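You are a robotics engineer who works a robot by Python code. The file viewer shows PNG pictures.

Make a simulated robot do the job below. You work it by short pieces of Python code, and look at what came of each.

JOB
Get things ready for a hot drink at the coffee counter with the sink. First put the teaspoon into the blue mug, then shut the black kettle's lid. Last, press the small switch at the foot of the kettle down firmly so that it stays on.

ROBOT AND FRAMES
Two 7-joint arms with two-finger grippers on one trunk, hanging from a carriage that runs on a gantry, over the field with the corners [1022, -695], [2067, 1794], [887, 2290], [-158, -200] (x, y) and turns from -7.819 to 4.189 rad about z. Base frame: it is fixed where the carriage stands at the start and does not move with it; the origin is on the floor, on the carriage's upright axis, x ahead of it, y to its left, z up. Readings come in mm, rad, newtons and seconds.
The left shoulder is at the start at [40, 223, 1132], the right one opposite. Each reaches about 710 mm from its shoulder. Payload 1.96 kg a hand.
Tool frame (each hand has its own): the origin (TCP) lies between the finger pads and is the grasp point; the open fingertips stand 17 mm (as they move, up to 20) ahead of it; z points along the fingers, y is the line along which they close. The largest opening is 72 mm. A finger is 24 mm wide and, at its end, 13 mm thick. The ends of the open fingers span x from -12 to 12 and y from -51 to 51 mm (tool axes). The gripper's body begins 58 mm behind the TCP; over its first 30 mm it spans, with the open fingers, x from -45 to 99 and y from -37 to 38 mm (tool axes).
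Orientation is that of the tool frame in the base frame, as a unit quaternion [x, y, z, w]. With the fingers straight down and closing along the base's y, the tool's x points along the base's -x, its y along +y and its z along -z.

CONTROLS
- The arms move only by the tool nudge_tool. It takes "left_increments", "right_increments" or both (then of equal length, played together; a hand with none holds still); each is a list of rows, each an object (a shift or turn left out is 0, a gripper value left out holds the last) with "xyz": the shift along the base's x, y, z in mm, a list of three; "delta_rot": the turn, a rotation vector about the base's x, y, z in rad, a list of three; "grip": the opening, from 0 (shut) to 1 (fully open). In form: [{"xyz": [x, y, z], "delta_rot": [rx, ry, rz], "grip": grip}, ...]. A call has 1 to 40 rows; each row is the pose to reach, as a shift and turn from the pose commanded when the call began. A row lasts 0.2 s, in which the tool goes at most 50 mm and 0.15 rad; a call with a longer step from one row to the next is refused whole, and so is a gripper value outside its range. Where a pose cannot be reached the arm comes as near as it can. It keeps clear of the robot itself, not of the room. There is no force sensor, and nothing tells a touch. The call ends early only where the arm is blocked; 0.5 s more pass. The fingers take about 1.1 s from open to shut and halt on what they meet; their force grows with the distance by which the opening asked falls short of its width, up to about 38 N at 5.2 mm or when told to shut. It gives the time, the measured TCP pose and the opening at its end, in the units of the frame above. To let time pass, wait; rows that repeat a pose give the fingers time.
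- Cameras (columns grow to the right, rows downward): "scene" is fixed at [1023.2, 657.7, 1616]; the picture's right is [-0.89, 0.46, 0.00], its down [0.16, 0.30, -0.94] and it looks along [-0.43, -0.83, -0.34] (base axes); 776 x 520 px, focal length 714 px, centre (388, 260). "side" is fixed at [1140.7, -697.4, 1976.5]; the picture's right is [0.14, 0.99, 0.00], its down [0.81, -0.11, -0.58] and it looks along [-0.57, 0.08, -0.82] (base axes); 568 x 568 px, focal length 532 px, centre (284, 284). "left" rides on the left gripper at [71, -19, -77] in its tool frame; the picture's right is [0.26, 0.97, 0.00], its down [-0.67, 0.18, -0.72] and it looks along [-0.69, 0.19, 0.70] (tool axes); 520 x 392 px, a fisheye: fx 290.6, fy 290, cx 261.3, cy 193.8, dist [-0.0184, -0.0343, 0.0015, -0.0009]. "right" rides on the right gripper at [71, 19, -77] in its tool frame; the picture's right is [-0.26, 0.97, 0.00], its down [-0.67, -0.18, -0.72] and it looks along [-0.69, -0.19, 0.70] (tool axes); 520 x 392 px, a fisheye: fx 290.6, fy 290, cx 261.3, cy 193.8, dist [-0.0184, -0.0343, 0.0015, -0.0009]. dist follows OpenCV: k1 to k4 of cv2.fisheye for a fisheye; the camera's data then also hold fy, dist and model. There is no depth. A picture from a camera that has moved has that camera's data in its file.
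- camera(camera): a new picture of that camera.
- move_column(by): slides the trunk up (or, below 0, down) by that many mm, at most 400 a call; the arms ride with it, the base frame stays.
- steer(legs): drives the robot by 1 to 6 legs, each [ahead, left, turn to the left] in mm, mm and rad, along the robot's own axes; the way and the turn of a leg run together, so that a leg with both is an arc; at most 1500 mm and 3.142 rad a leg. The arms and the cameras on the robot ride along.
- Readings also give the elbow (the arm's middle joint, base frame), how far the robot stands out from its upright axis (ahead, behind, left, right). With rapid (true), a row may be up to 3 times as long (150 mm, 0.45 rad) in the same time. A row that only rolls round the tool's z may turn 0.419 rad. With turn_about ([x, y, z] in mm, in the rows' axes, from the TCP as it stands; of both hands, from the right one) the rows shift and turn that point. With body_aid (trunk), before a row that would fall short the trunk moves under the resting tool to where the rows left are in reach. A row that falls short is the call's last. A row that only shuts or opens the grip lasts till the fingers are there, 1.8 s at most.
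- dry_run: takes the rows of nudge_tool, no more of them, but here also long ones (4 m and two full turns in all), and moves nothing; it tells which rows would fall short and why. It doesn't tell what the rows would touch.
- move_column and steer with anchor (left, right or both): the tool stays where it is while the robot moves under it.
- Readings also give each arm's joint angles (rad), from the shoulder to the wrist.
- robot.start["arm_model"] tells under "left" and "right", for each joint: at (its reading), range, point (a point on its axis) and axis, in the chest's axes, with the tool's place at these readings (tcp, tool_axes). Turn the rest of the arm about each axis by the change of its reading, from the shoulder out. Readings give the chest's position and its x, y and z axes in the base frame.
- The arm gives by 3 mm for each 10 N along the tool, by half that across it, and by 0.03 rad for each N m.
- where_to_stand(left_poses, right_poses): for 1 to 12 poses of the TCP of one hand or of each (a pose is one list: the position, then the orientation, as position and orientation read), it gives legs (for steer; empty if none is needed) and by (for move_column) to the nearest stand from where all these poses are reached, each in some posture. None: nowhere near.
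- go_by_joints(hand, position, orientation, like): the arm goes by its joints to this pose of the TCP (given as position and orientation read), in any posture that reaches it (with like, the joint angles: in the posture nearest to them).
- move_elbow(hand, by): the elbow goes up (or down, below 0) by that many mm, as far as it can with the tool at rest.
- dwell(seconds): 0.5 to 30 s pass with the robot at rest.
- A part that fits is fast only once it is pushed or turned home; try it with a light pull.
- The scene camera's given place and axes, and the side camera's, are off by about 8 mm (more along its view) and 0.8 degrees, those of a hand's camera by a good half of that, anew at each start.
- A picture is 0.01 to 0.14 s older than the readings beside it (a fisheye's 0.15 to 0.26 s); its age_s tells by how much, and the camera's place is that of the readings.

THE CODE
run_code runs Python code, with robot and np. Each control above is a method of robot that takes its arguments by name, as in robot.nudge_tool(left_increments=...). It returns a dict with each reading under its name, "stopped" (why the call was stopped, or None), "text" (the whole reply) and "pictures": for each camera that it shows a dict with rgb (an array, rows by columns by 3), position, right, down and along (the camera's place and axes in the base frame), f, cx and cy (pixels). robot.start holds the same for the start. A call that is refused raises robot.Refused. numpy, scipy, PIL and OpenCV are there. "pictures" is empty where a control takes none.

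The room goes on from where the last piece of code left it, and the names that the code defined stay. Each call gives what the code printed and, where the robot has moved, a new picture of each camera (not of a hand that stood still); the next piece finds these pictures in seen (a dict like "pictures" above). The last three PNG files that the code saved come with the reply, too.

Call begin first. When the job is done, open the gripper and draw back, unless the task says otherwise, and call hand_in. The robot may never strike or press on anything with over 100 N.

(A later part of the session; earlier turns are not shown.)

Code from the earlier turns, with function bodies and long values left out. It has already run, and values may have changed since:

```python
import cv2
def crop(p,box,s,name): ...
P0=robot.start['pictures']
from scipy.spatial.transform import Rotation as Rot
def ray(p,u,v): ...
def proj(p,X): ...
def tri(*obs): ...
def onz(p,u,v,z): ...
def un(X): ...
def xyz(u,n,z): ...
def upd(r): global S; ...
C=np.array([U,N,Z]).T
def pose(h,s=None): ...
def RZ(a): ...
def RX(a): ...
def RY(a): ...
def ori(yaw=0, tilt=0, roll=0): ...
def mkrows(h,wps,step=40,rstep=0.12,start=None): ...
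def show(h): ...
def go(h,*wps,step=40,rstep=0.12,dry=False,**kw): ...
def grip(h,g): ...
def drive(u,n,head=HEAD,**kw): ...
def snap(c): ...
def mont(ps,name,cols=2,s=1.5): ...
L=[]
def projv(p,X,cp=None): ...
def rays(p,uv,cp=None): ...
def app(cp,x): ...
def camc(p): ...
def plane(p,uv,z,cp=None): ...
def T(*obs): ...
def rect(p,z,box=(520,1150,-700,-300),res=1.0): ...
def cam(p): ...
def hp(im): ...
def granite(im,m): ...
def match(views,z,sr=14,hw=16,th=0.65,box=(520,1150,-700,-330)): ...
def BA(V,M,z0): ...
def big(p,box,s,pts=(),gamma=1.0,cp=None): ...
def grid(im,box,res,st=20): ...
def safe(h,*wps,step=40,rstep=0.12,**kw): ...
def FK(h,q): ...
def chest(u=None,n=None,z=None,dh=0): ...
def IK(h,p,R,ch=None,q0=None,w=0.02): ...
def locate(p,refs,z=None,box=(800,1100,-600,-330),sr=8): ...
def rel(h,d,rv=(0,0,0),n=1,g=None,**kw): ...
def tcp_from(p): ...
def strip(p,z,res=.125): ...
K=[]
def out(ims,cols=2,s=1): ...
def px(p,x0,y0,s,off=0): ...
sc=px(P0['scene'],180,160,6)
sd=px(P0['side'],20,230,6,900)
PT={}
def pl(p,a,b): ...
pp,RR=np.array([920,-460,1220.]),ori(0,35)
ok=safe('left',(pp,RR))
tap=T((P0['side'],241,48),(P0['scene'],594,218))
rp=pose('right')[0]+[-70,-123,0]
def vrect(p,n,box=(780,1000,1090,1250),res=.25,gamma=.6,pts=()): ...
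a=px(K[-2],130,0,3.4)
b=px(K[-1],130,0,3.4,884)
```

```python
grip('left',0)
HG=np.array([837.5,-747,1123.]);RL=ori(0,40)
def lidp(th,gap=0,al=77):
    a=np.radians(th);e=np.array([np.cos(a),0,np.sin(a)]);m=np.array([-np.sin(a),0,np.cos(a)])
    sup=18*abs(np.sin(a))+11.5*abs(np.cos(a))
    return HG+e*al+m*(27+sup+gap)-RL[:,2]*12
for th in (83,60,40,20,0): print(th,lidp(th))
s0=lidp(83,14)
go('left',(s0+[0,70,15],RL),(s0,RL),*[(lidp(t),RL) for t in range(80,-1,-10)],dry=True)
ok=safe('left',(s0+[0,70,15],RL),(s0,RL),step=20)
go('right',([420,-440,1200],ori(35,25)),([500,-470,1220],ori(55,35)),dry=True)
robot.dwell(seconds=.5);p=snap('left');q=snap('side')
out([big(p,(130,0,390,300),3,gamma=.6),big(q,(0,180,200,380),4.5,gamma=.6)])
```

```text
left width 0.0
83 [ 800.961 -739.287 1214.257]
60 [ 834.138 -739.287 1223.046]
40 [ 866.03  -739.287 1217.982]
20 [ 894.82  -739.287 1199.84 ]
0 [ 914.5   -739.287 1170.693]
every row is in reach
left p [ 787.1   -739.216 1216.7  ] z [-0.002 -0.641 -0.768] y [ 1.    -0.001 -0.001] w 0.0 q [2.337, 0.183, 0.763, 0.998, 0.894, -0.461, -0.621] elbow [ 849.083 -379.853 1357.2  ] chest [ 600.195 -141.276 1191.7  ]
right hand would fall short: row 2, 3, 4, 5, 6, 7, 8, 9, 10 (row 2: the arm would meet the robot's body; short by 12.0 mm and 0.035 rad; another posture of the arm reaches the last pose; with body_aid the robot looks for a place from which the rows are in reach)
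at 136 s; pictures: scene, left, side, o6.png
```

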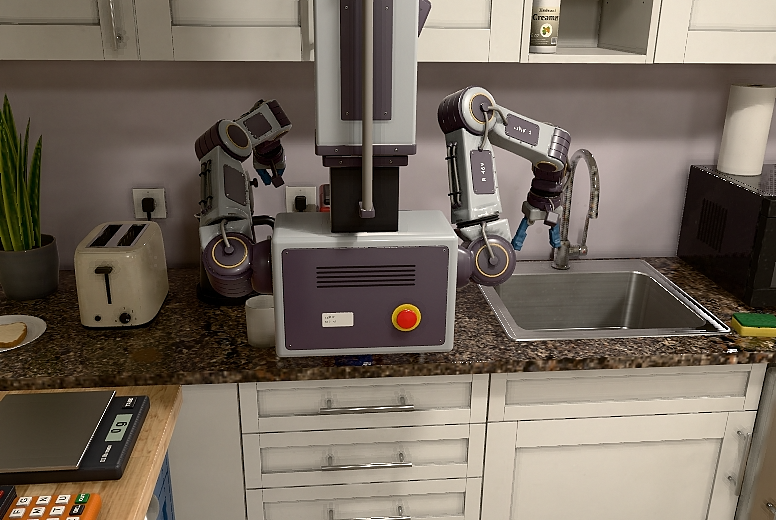

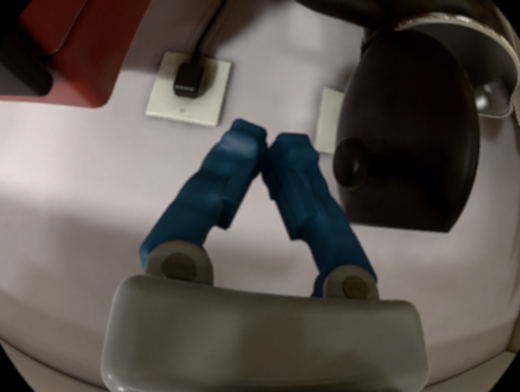

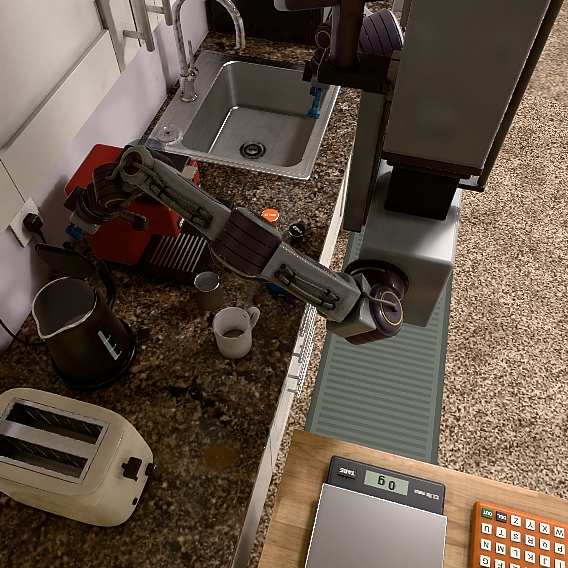

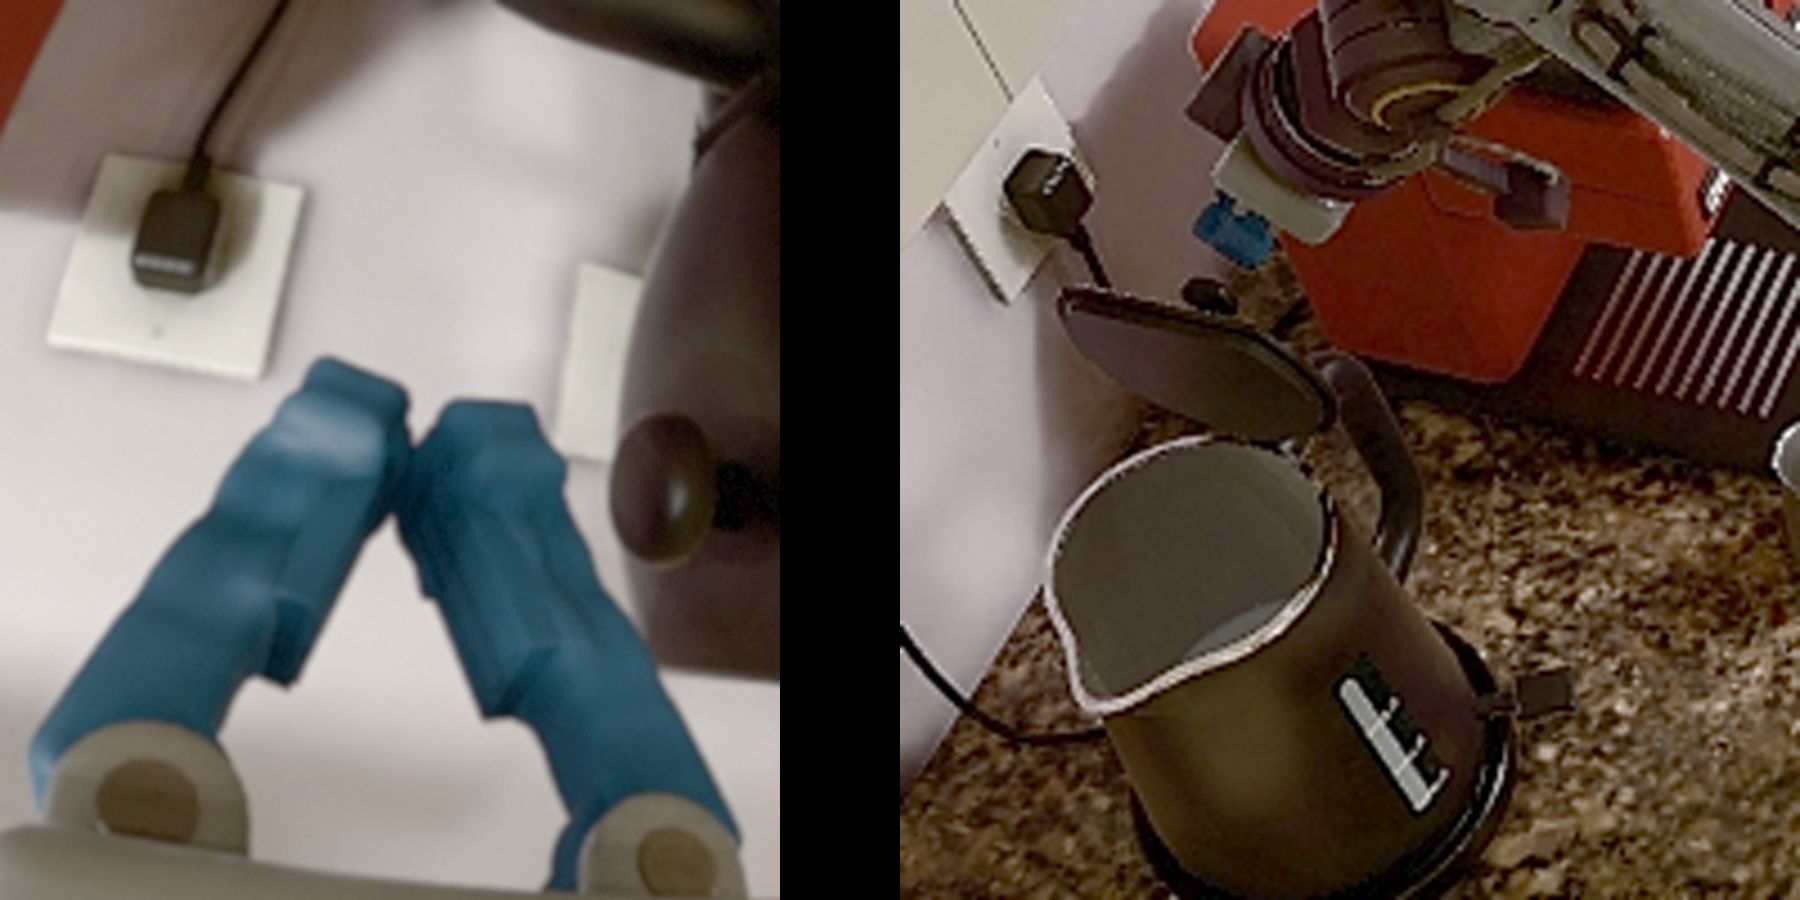

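```python
ok=safe('left',*[(lidp(t),RL) for t in (83,77,70,63,56,50)],step=7)
robot.dwell(seconds=.5);p=snap('left');q=snap('side')
out([big(p,(130,0,430,300),3,gamma=.6),big(q,(0,200,200,400),4.5,gamma=.6)])
```

```text
left p [ 848.984 -739.386 1222.3  ] z [-0.003 -0.642 -0.767] y [ 1.    -0.002 -0.002] w 0.0 q [2.367, 0.309, 0.696, 1.011, 0.85, -0.496, -0.723] elbow [ 884.247 -374.75  1357.8  ] chest [ 600.195 -141.276 1191.7  ]
at 140 s; pictures: scene, left, side, o7.png
```

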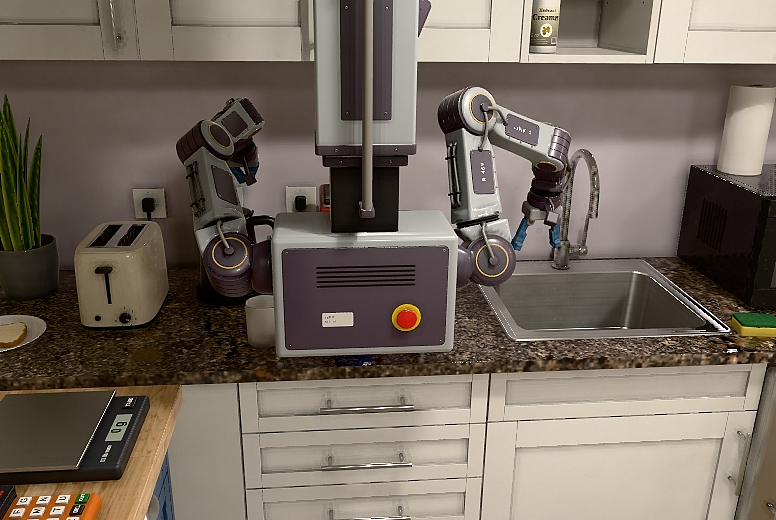

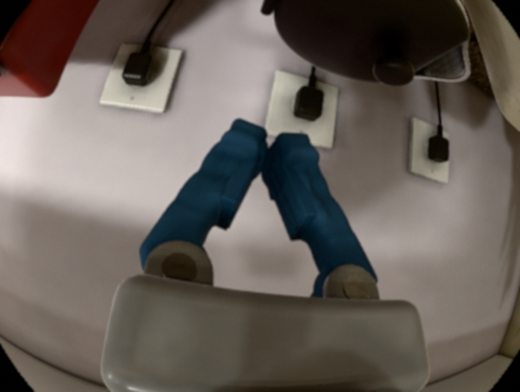

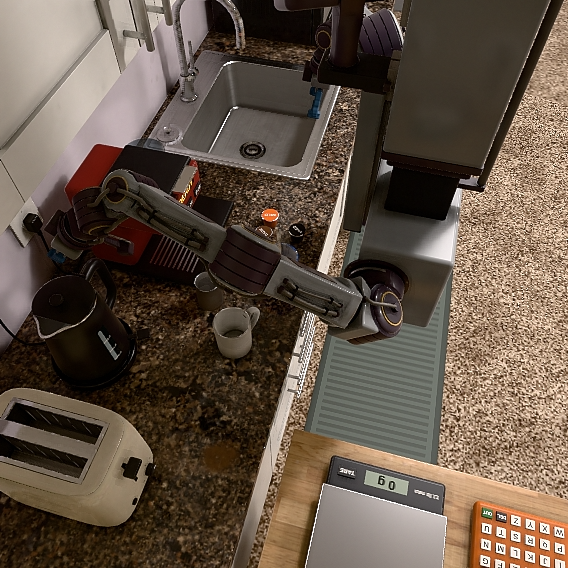

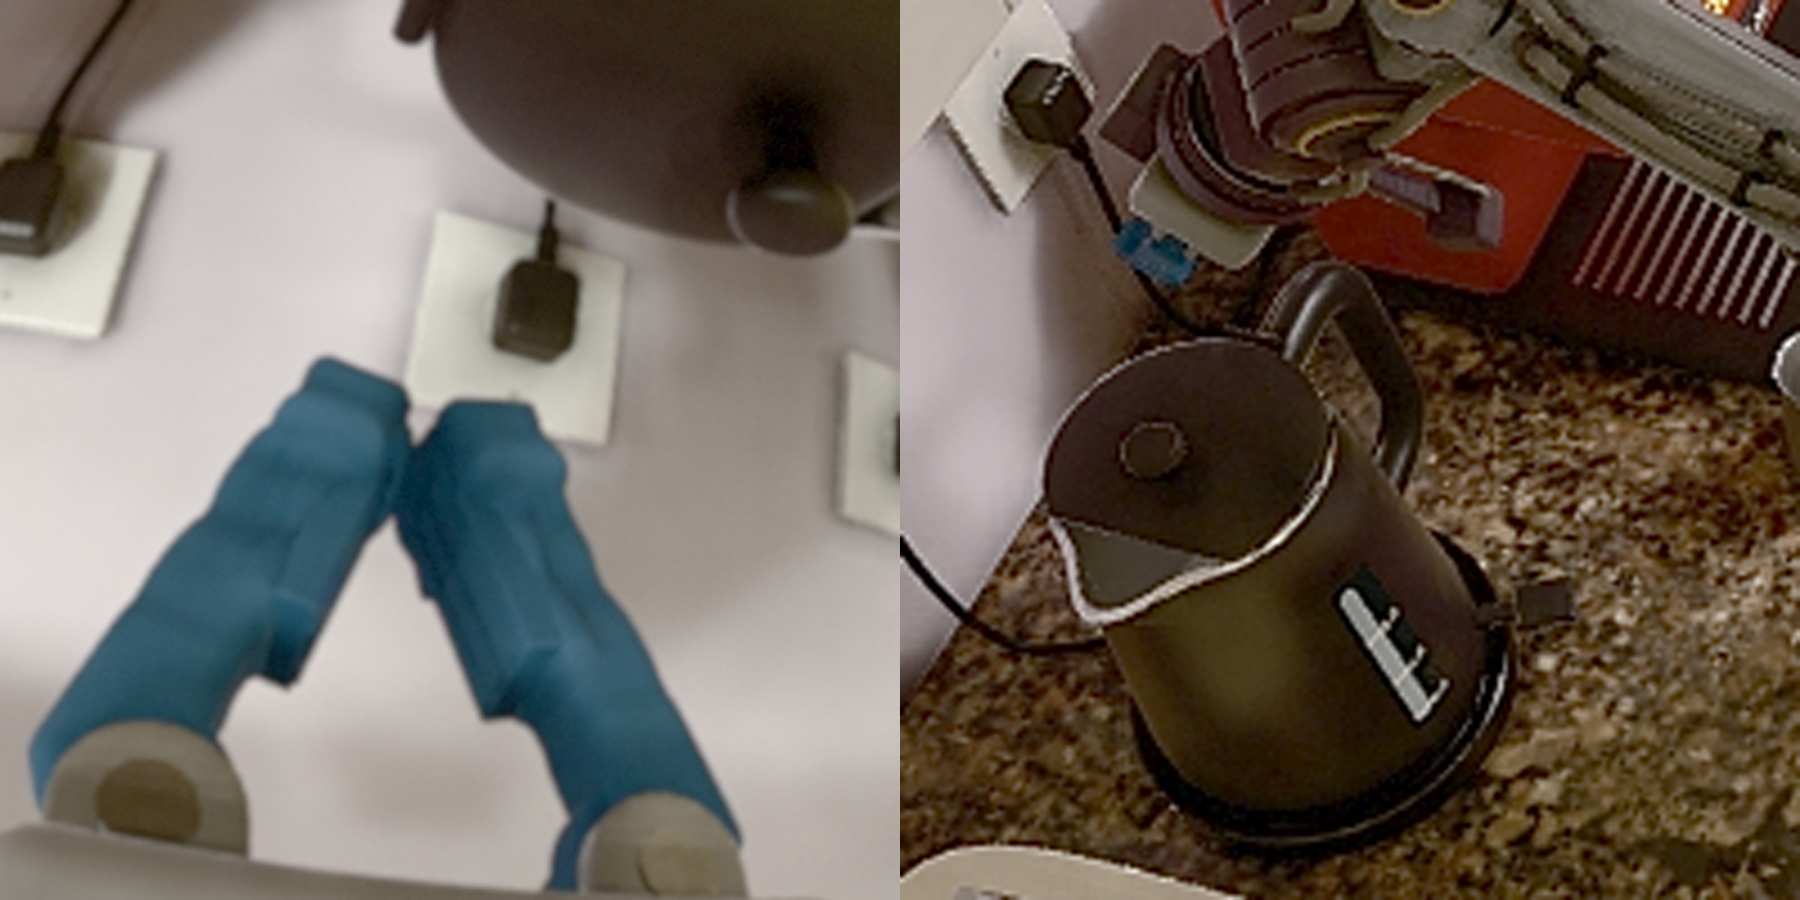

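```python
ok=safe('left',([880,-670,1215],RL),([905,-620,1150],ori(0,45)),step=25)
grip('left',1);robot.dwell(seconds=.5);p=snap('left');K.append(p)
out([big(p,(130,40,400,290),3.4,gamma=.6),vrect(p,-743,pts=[(914.8,1150.1),(837.5,1123)])])
```

```text
left p [ 903.223 -619.245 1150.4  ] z [ 0.002 -0.707 -0.707] y [1.    0.001 0.003] w 0.0 q [2.653, 0.925, 0.682, 1.946, 0.906, 0.056, -0.649] elbow [1020.847 -279.805 1332.4  ] chest [ 600.103 -141.314 1192.2  ]
left width 71.9
at 144 s; pictures: scene, left, side, o8.png
```

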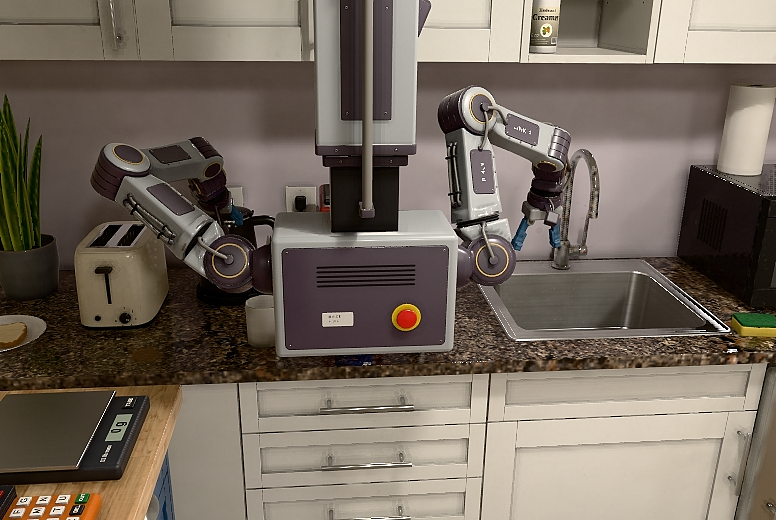

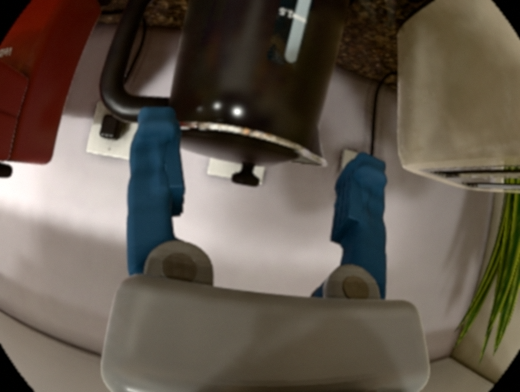

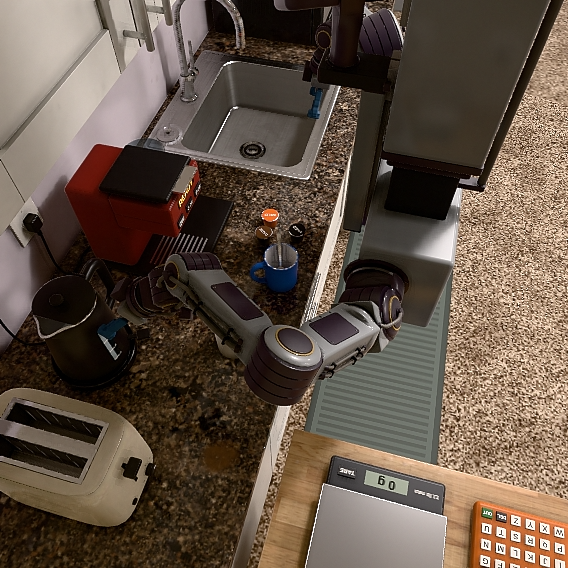

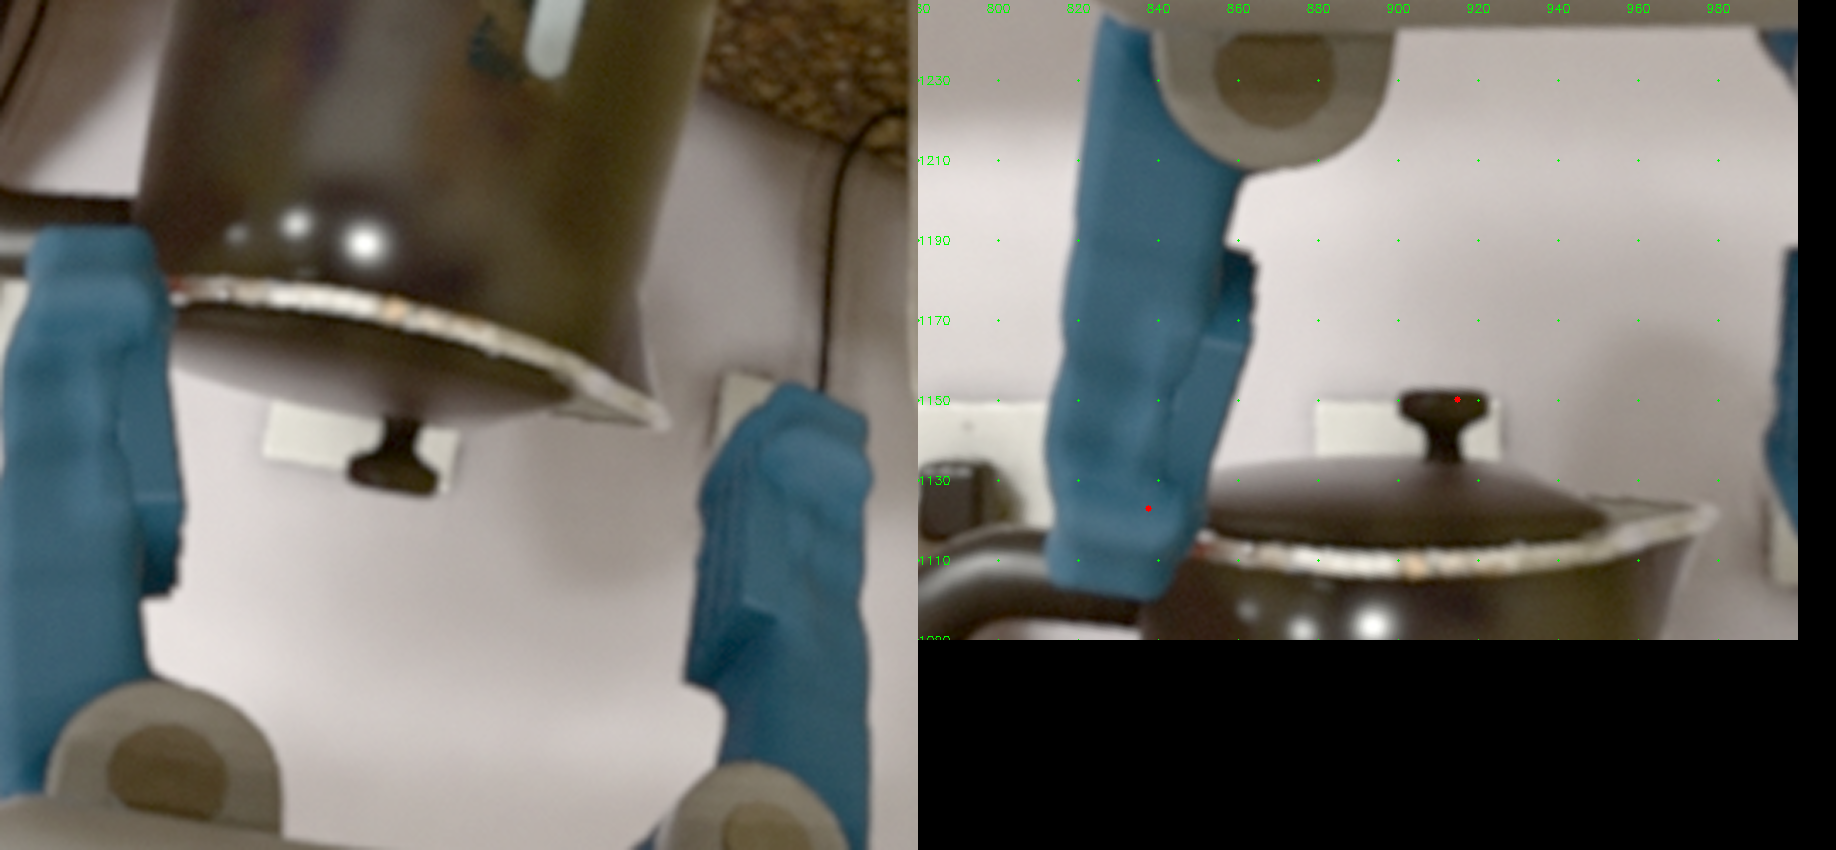

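```python
Kb=K[-1]
grip('left',0)
ok=safe('left',([908,-640,1195],RL),([911.5,-740,1195],RL),([911.5,-740,1178],RL),step=20)
if ok:
    z0=pose('left')[0][2]
    for i in range(5):
        rel('left',[0,0,-2.2]);z=pose('left')[0][2];cmd=1178-2.2*(i+1);print(cmd,pose('left')[0])
        if z-cmd>3.2:break
    robot.dwell(seconds=.5);p=snap('left');out([big(p,(130,0,430,300),3,gamma=.6)],cols=1)
    rel('left',[0,0,28],n=3)
    if safe('left',([908,-640,1195],RL),([903.5,-619.5,1150],ori(0,45)),step=25):
        grip('left',1);robot.dwell(seconds=.5);p=snap('left');K.append(p)
        out([vrect(q,-743,box=(840,990,1100,1170),res=.16) for q in (Kb,p)])
```

```text
left width 0.0
left p [ 912.871 -740.45  1175.6  ] z [ 0.    -0.646 -0.764] y [ 1.    -0.002  0.002] w 0.0 q [2.314, 0.487, 0.674, 1.089, 0.77, -0.4, -0.819] elbow [ 930.07 -371.79 1338.4 ] chest [ 600.195 -141.276 1192.2  ]
1175.8 [ 912.722 -739.32  1175.1  ]
1173.6 [ 911.594 -740.769 1171.3  ]
1171.4 [ 912.767 -742.012 1170.3  ]
1169.2 [ 912.728 -741.92  1170.1  ]
1167.0 [ 912.82  -741.881 1170.   ]
left p [ 901.876 -618.618 1147.4  ] z [-0.003 -0.711 -0.703] y [ 1.    -0.005  0.001] w 0.0 q [2.63, 0.949, 0.717, 1.95, 0.925, 0.07, -0.665] elbow [1024.783 -281.949 1326.3  ] chest [ 600.364 -141.421 1192.3  ]
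left width 71.8
at 156 s; pictures: scene, side, o9.png, o10.png
```

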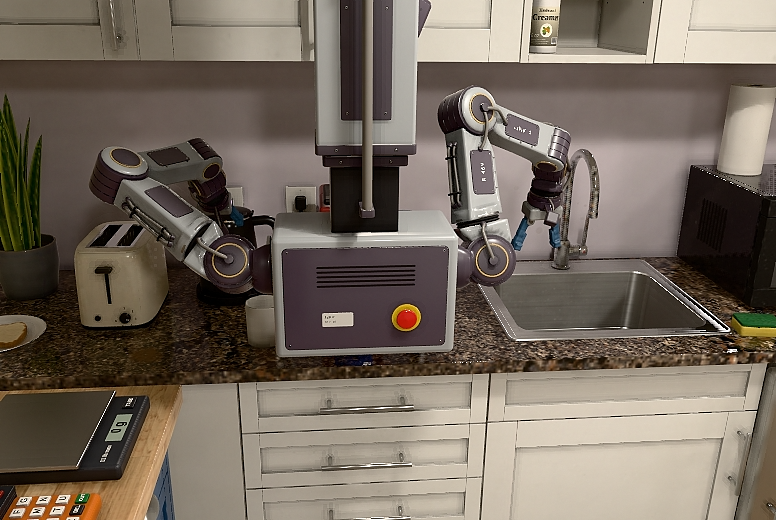

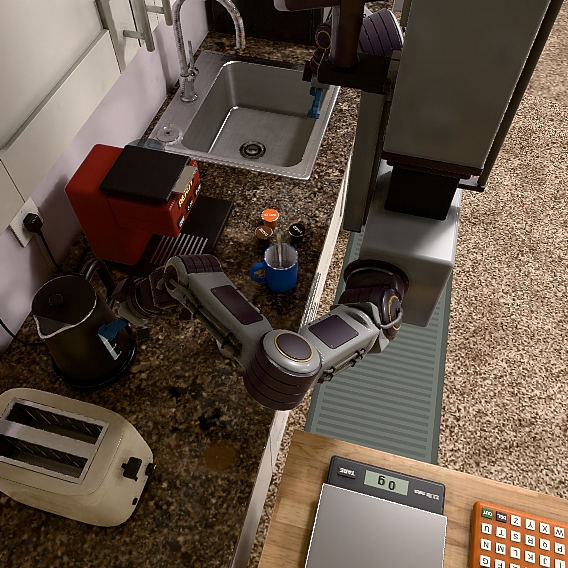

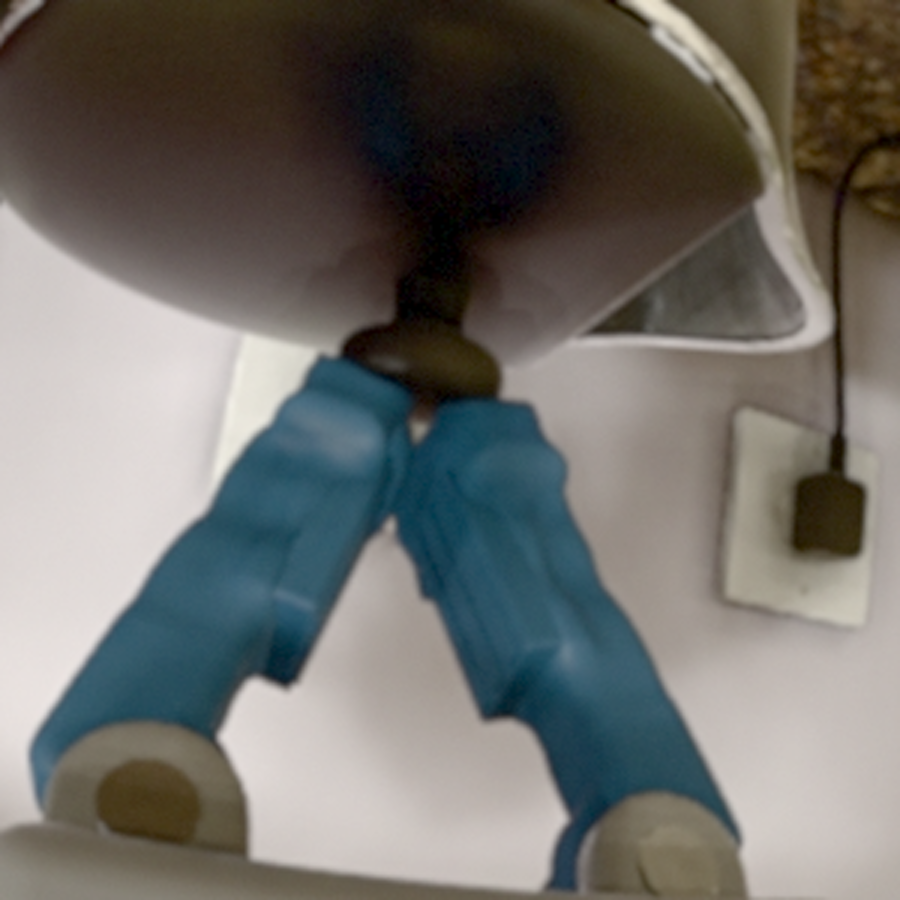

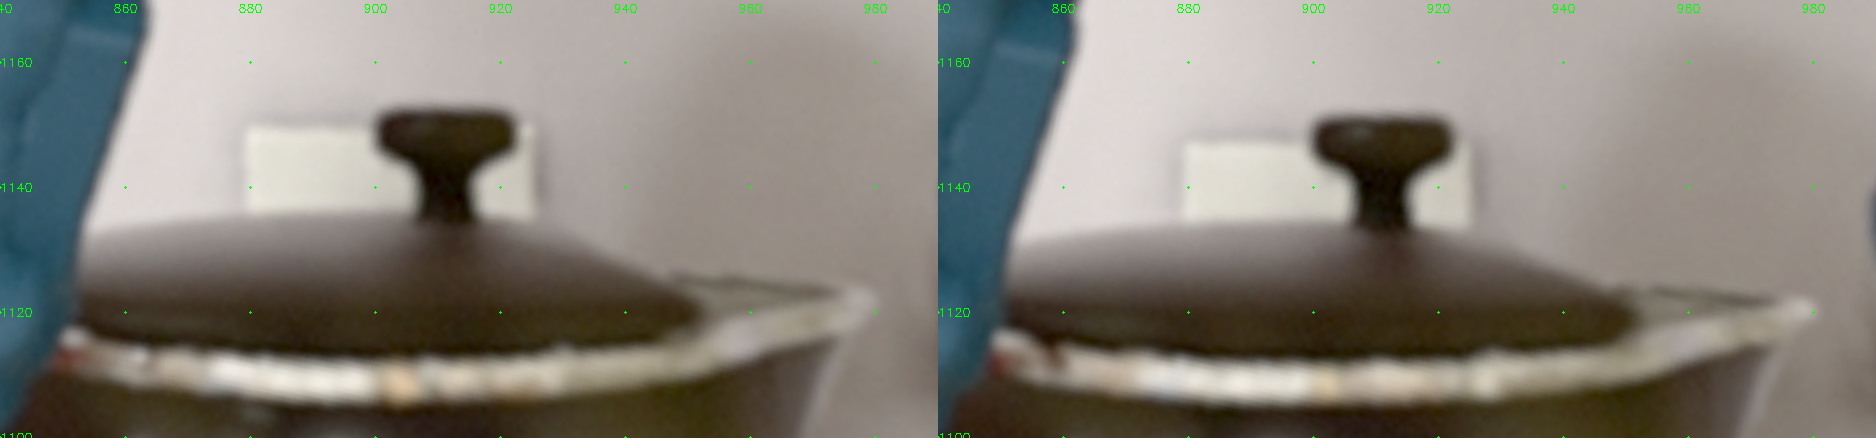

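```python
W=[]
for p_,R in [([860,-590,1100],ori(5,10)),([880,-595,1030],ori(-25,18))]:
    if not safe('left',(p_,R),step=25):break
    robot.dwell(seconds=.5);p=snap('left');W.append(p)
    try: locate(p,[L[3],L[4],L[5],P0['side']],box=(700,1060,-720,-480))
    except Exception as e: print(e)
out([big(p,(130,0,390,260),3.4,[PT['swA'],PT['swB']],gamma=.5) for p in W])
```

```text
left p [ 860.771 -591.728 1102.   ] z [ 0.012 -0.165 -0.986] y [ 0.996  0.093 -0.003] w 71.8 q [2.429, 0.543, 0.735, 1.583, 1.141, -0.565, -0.564] elbow [ 945.034 -348.269 1354.6  ] chest [ 600.364 -141.421 1192.3  ]
n 149 med 0.09 shift [-0.487  1.667  0.216] rot [-0.254 -0.154 -0.03 ] cam z 1173.51
left p [ 879.986 -594.619 1031.   ] z [-0.129 -0.285 -0.95 ] y [ 0.906 -0.423  0.004] w 71.8 q [2.367, 0.763, 0.614, 1.756, 0.824, -0.326, -1.056] elbow [ 991.403 -339.116 1317.8  ] chest [ 600.364 -141.421 1192.3  ]
n 79 med 0.11 shift [-0.154  0.216 -0.699] rot [-0.271  0.037  0.096] cam z 1087.2
at 160 s; pictures: scene, left, side, o11.png
```

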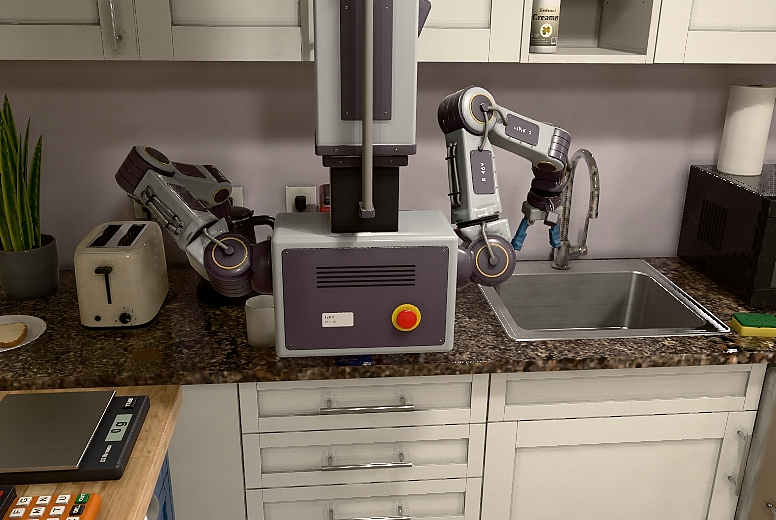

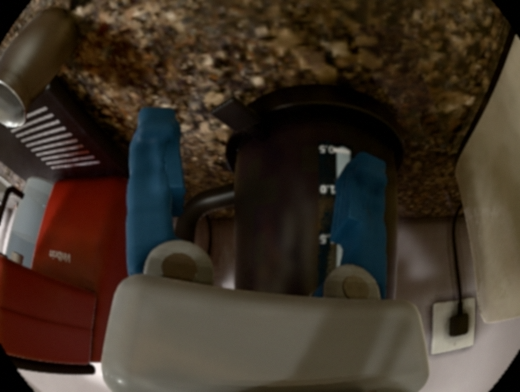

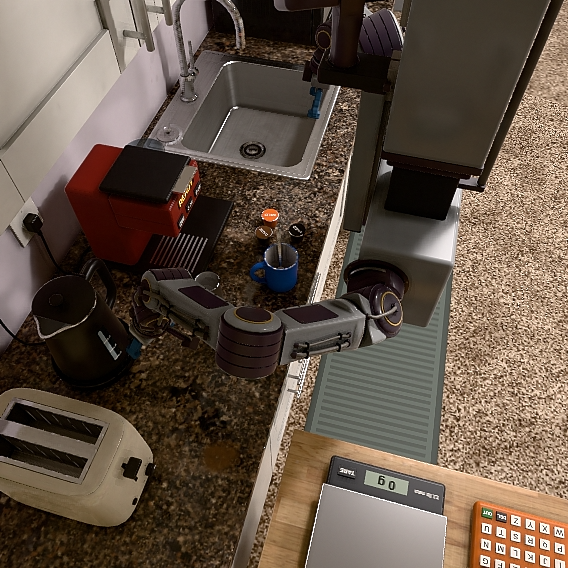

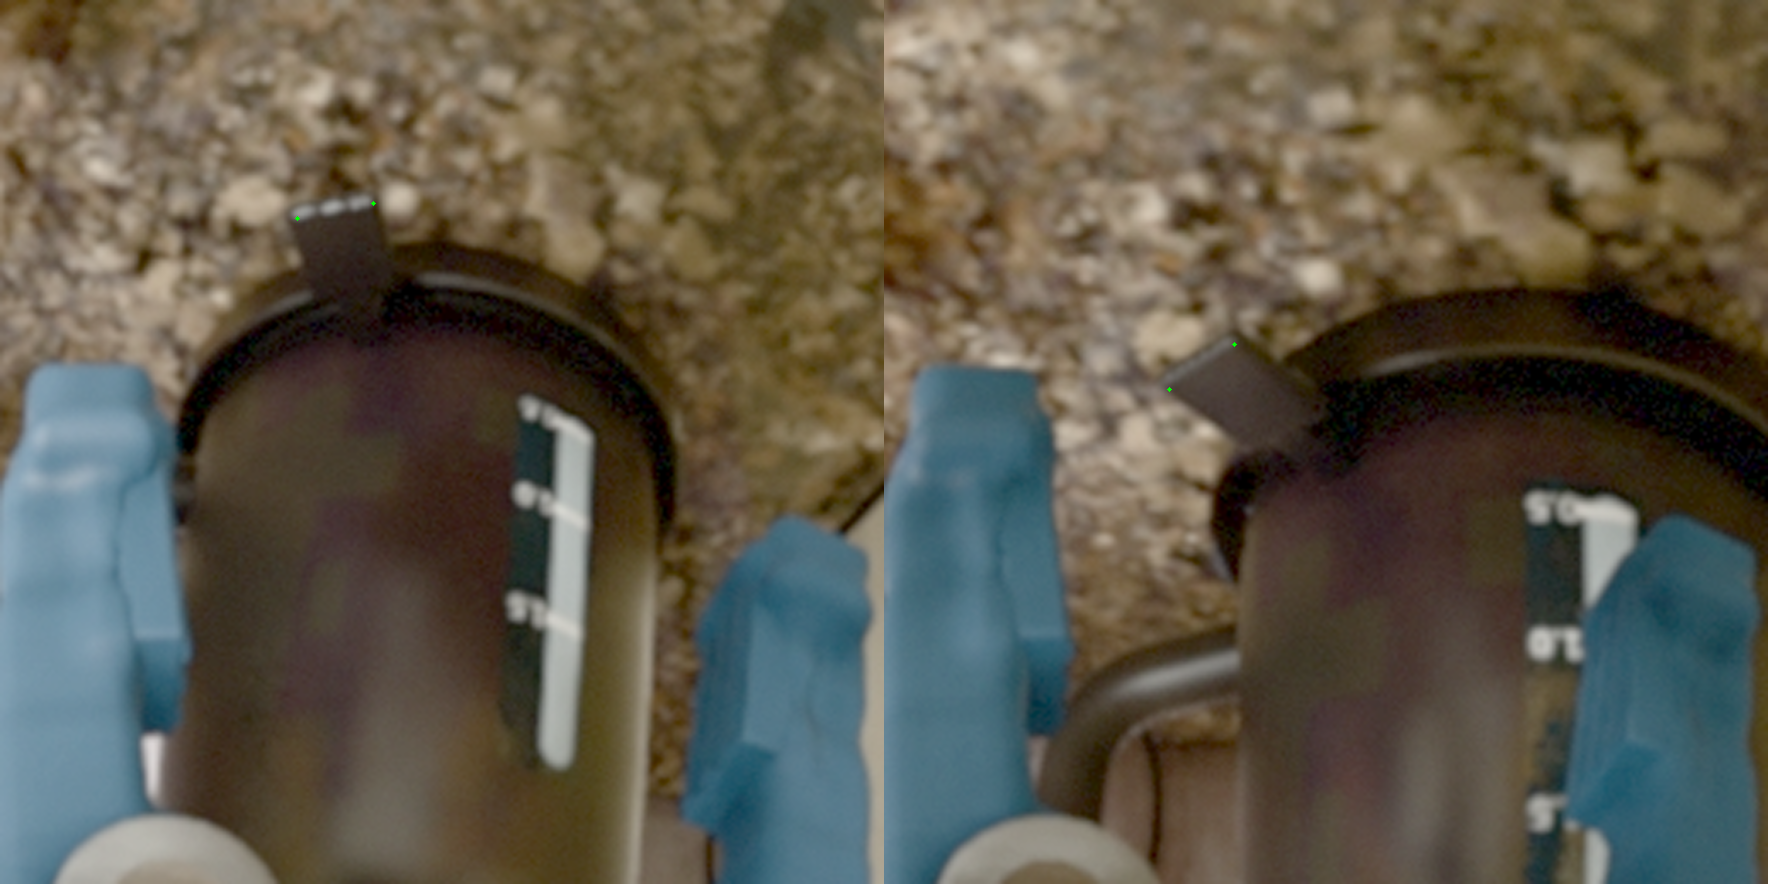

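```python
box=(800,900,-700,-610)
def rectg(p,z,box,res=.2,g=.5):
    im=rect(p,z,box,res)[0];return grid((255*(im/255.)**g).astype(np.uint8),box,res,10)
out([rectg(p,952,box) for p in (W[0],W[1],P0['side'])],cols=3)
RAD=np.array([-0.52,0.854,0]);SWC=(PT['swA']+PT['swB'])/2-RAD*9;SWC[2]=952.5;print(SWC)
RS=ori(-12,22);TIPL=np.array([9,0,16.])
def swp(dz): return SWC+[0,0,dz]-RS@TIPL
print(swp(0))
grip('left',0)
go('left',(swp(45),RS),(swp(-25),RS),dry=True)
ok=safe('left',(swp(45),RS),(swp(14),RS),step=15)
robot.dwell(seconds=.5);p=snap('left');W.append(p);q=snap('side')
locate(p,[W[0],W[1],L[4]],box=(700,1060,-720,-480));print(tcp_from(p)[0],swp(14))
out([big(p,(130,0,390,260),3.4,[PT['swA'],PT['swB'],SWC],gamma=.5),big(q,(60,240,260,420),4.5,gamma=.6)])
```

```text
[ 842.178 -643.022  952.5  ]
[ 841.689 -645.321  970.706]
left width 0.0
every row is in reach
left p [ 842.606 -645.872  984.7  ] z [-0.084 -0.364 -0.928] y [ 0.978 -0.21  -0.007] w 0.0 q [2.098, 0.595, 0.723, 1.574, 0.737, -0.171, -0.782] elbow [ 950.798 -386.3   1289.9  ] chest [ 599.793 -140.577 1193.7  ]
n 33 med 0.11 shift [-0.414 -0.13   0.082] rot [-0.103 -0.077  0.022] cam z 1035.31
[ 841.911 -645.845  984.618] [ 841.689 -645.321  984.706]
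at 164 s; pictures: scene, left, side, o12.png, o13.png
```

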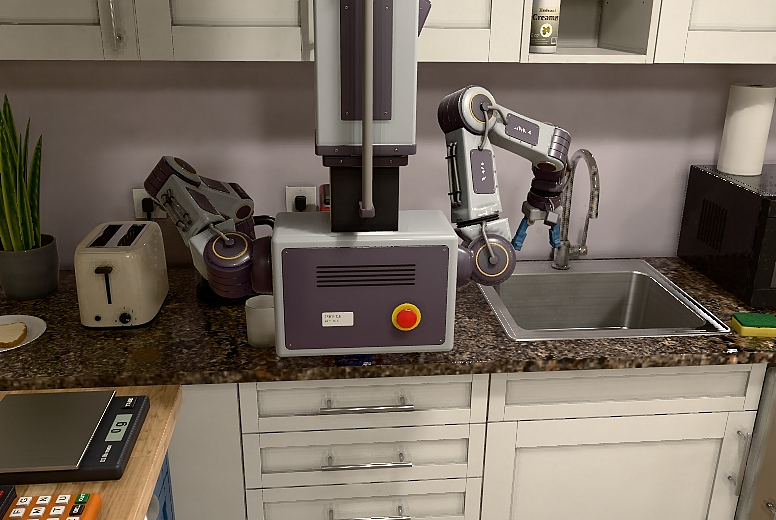

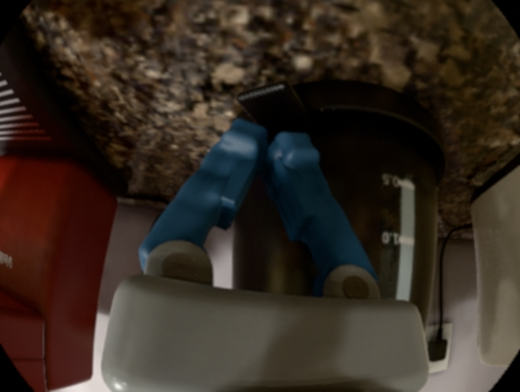

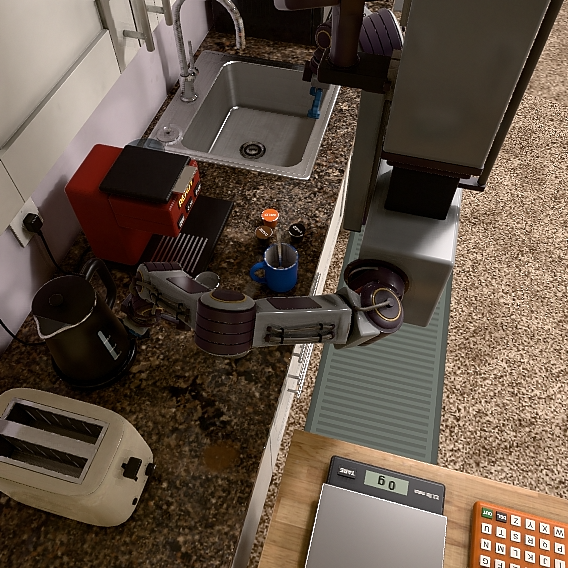

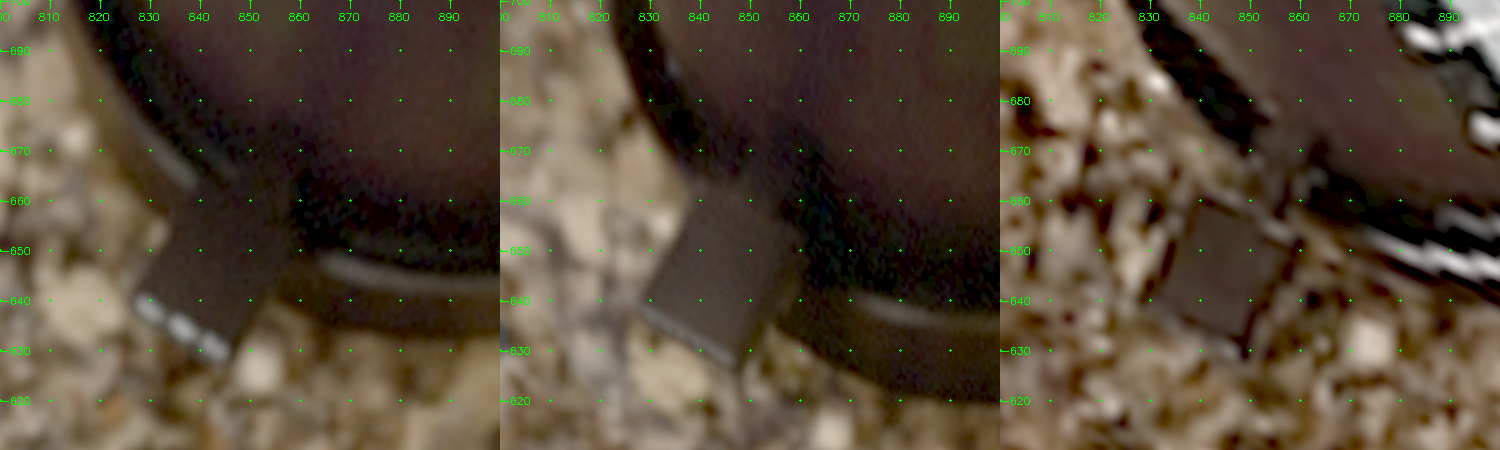

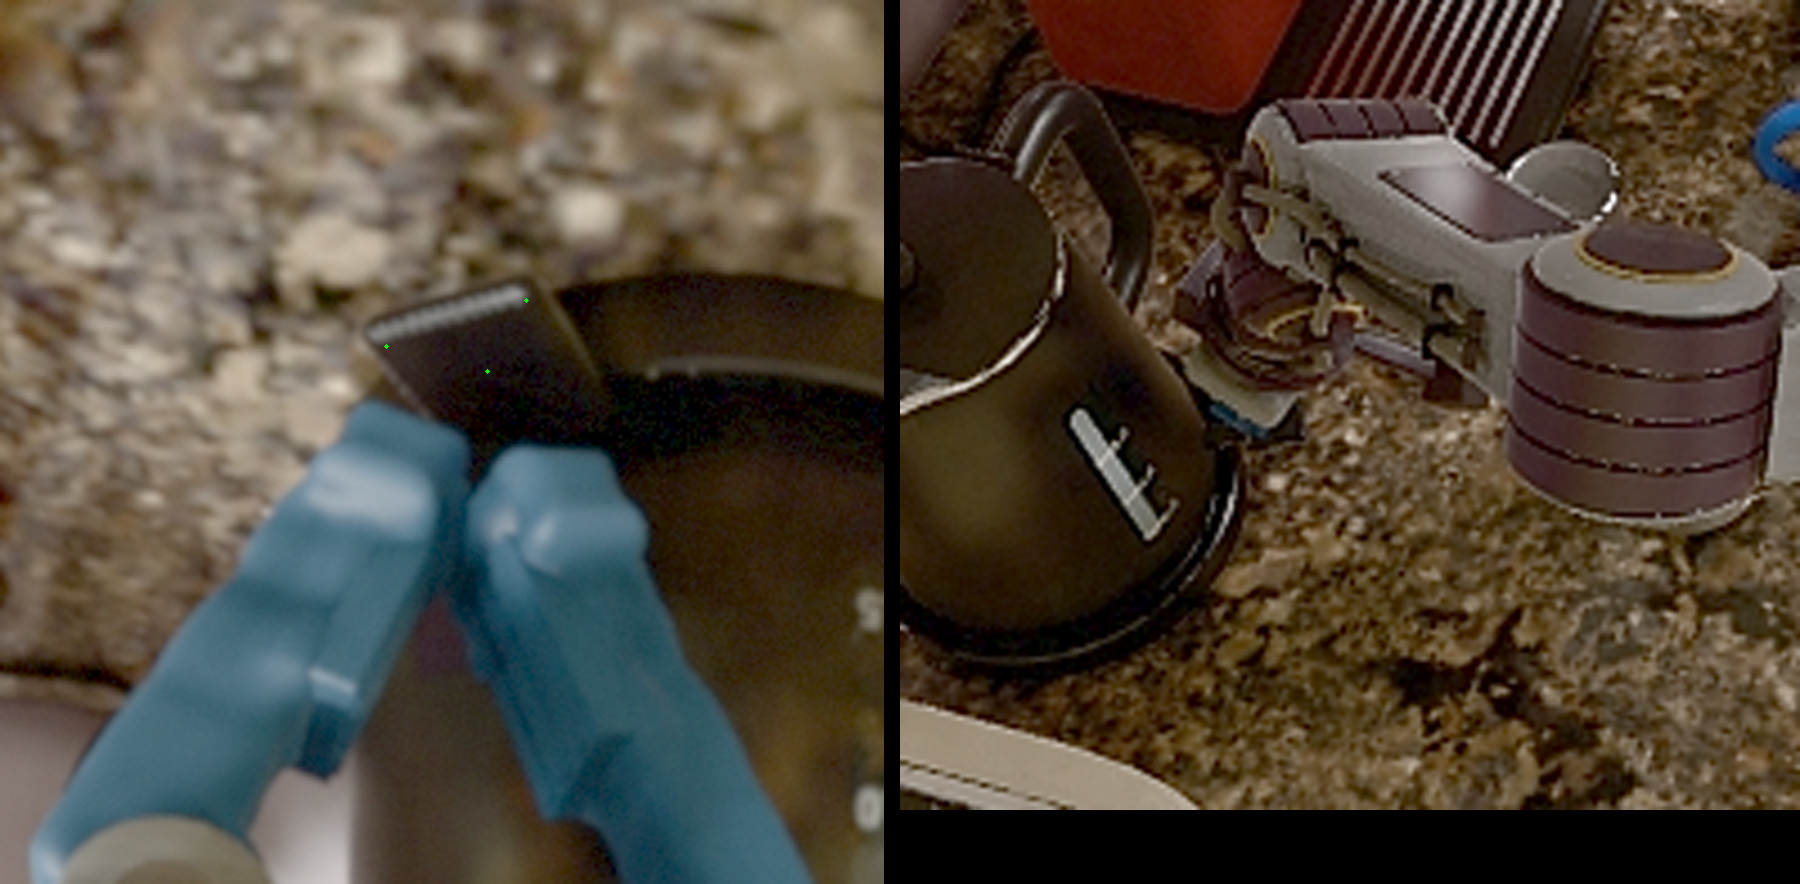

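```python
Wref=[W[0],W[1],W[2],L[4]]
zc=tcp_from(W[2])[0][2];ST=[]
def stepdown(d):
    global zc
    rel('left',[0,0,-d],n=max(1,int(d/3)));zc-=d;robot.dwell(seconds=.5)
    p=snap('left');locate(p,Wref,box=(720,1000,-700,-500),sr=5);ST.append(p);t=tcp_from(p)[0]
    print('   cmd',round(zc,1),'tcp',t,'read',pose('left')[0][2],'lag',round(t[2]-zc,1));return t[2]-zc
stepdown(11)
for i in range(5):
    if stepdown(2)>3:break
out([big(p,(190,50,450,260),2.3,gamma=.5) for p in ST],cols=3)
```

```text
n 52 med 0.1 shift [-0.417 -0.254 -0.816] rot [-0.213 -0.001 -0.046] cam z 1024.61
   cmd 973.6 tcp [ 840.845 -645.924  974.033] read 975.2 lag 0.4
n 50 med 0.09 shift [-0.548  0.068 -0.854] rot [-0.291 -0.09   0.009] cam z 1022.43
   cmd 971.6 tcp [ 840.845 -645.792  972.072] read 972.5 lag 0.5
n 56 med 0.1 shift [-0.138  0.002 -0.727] rot [-0.405 -0.056 -0.02 ] cam z 1020.19
   cmd 969.6 tcp [ 840.827 -645.705  970.015] read 970.5 lag 0.4
n 52 med 0.14 shift [-0.915  0.019 -0.371] rot [-0.437 -0.085 -0.015] cam z 1018.95
   cmd 967.6 tcp [ 840.812 -645.641  968.793] read 968.7 lag 1.2
n 53 med 0.12 shift [-1.175 -0.293 -0.593] rot [-0.259 -0.081 -0.004] cam z 1017.28
   cmd 965.6 tcp [ 840.889 -645.227  966.781] read 966.9 lag 1.2
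n 50 med 0.1 shift [-1.145 -0.508 -0.498] rot [-0.122 -0.04  -0.012] cam z 1015.47
   cmd 963.6 tcp [ 840.848 -645.399  964.859] read 965.7 lag 1.2
at 171 s; pictures: scene, left, side, o14.png
```

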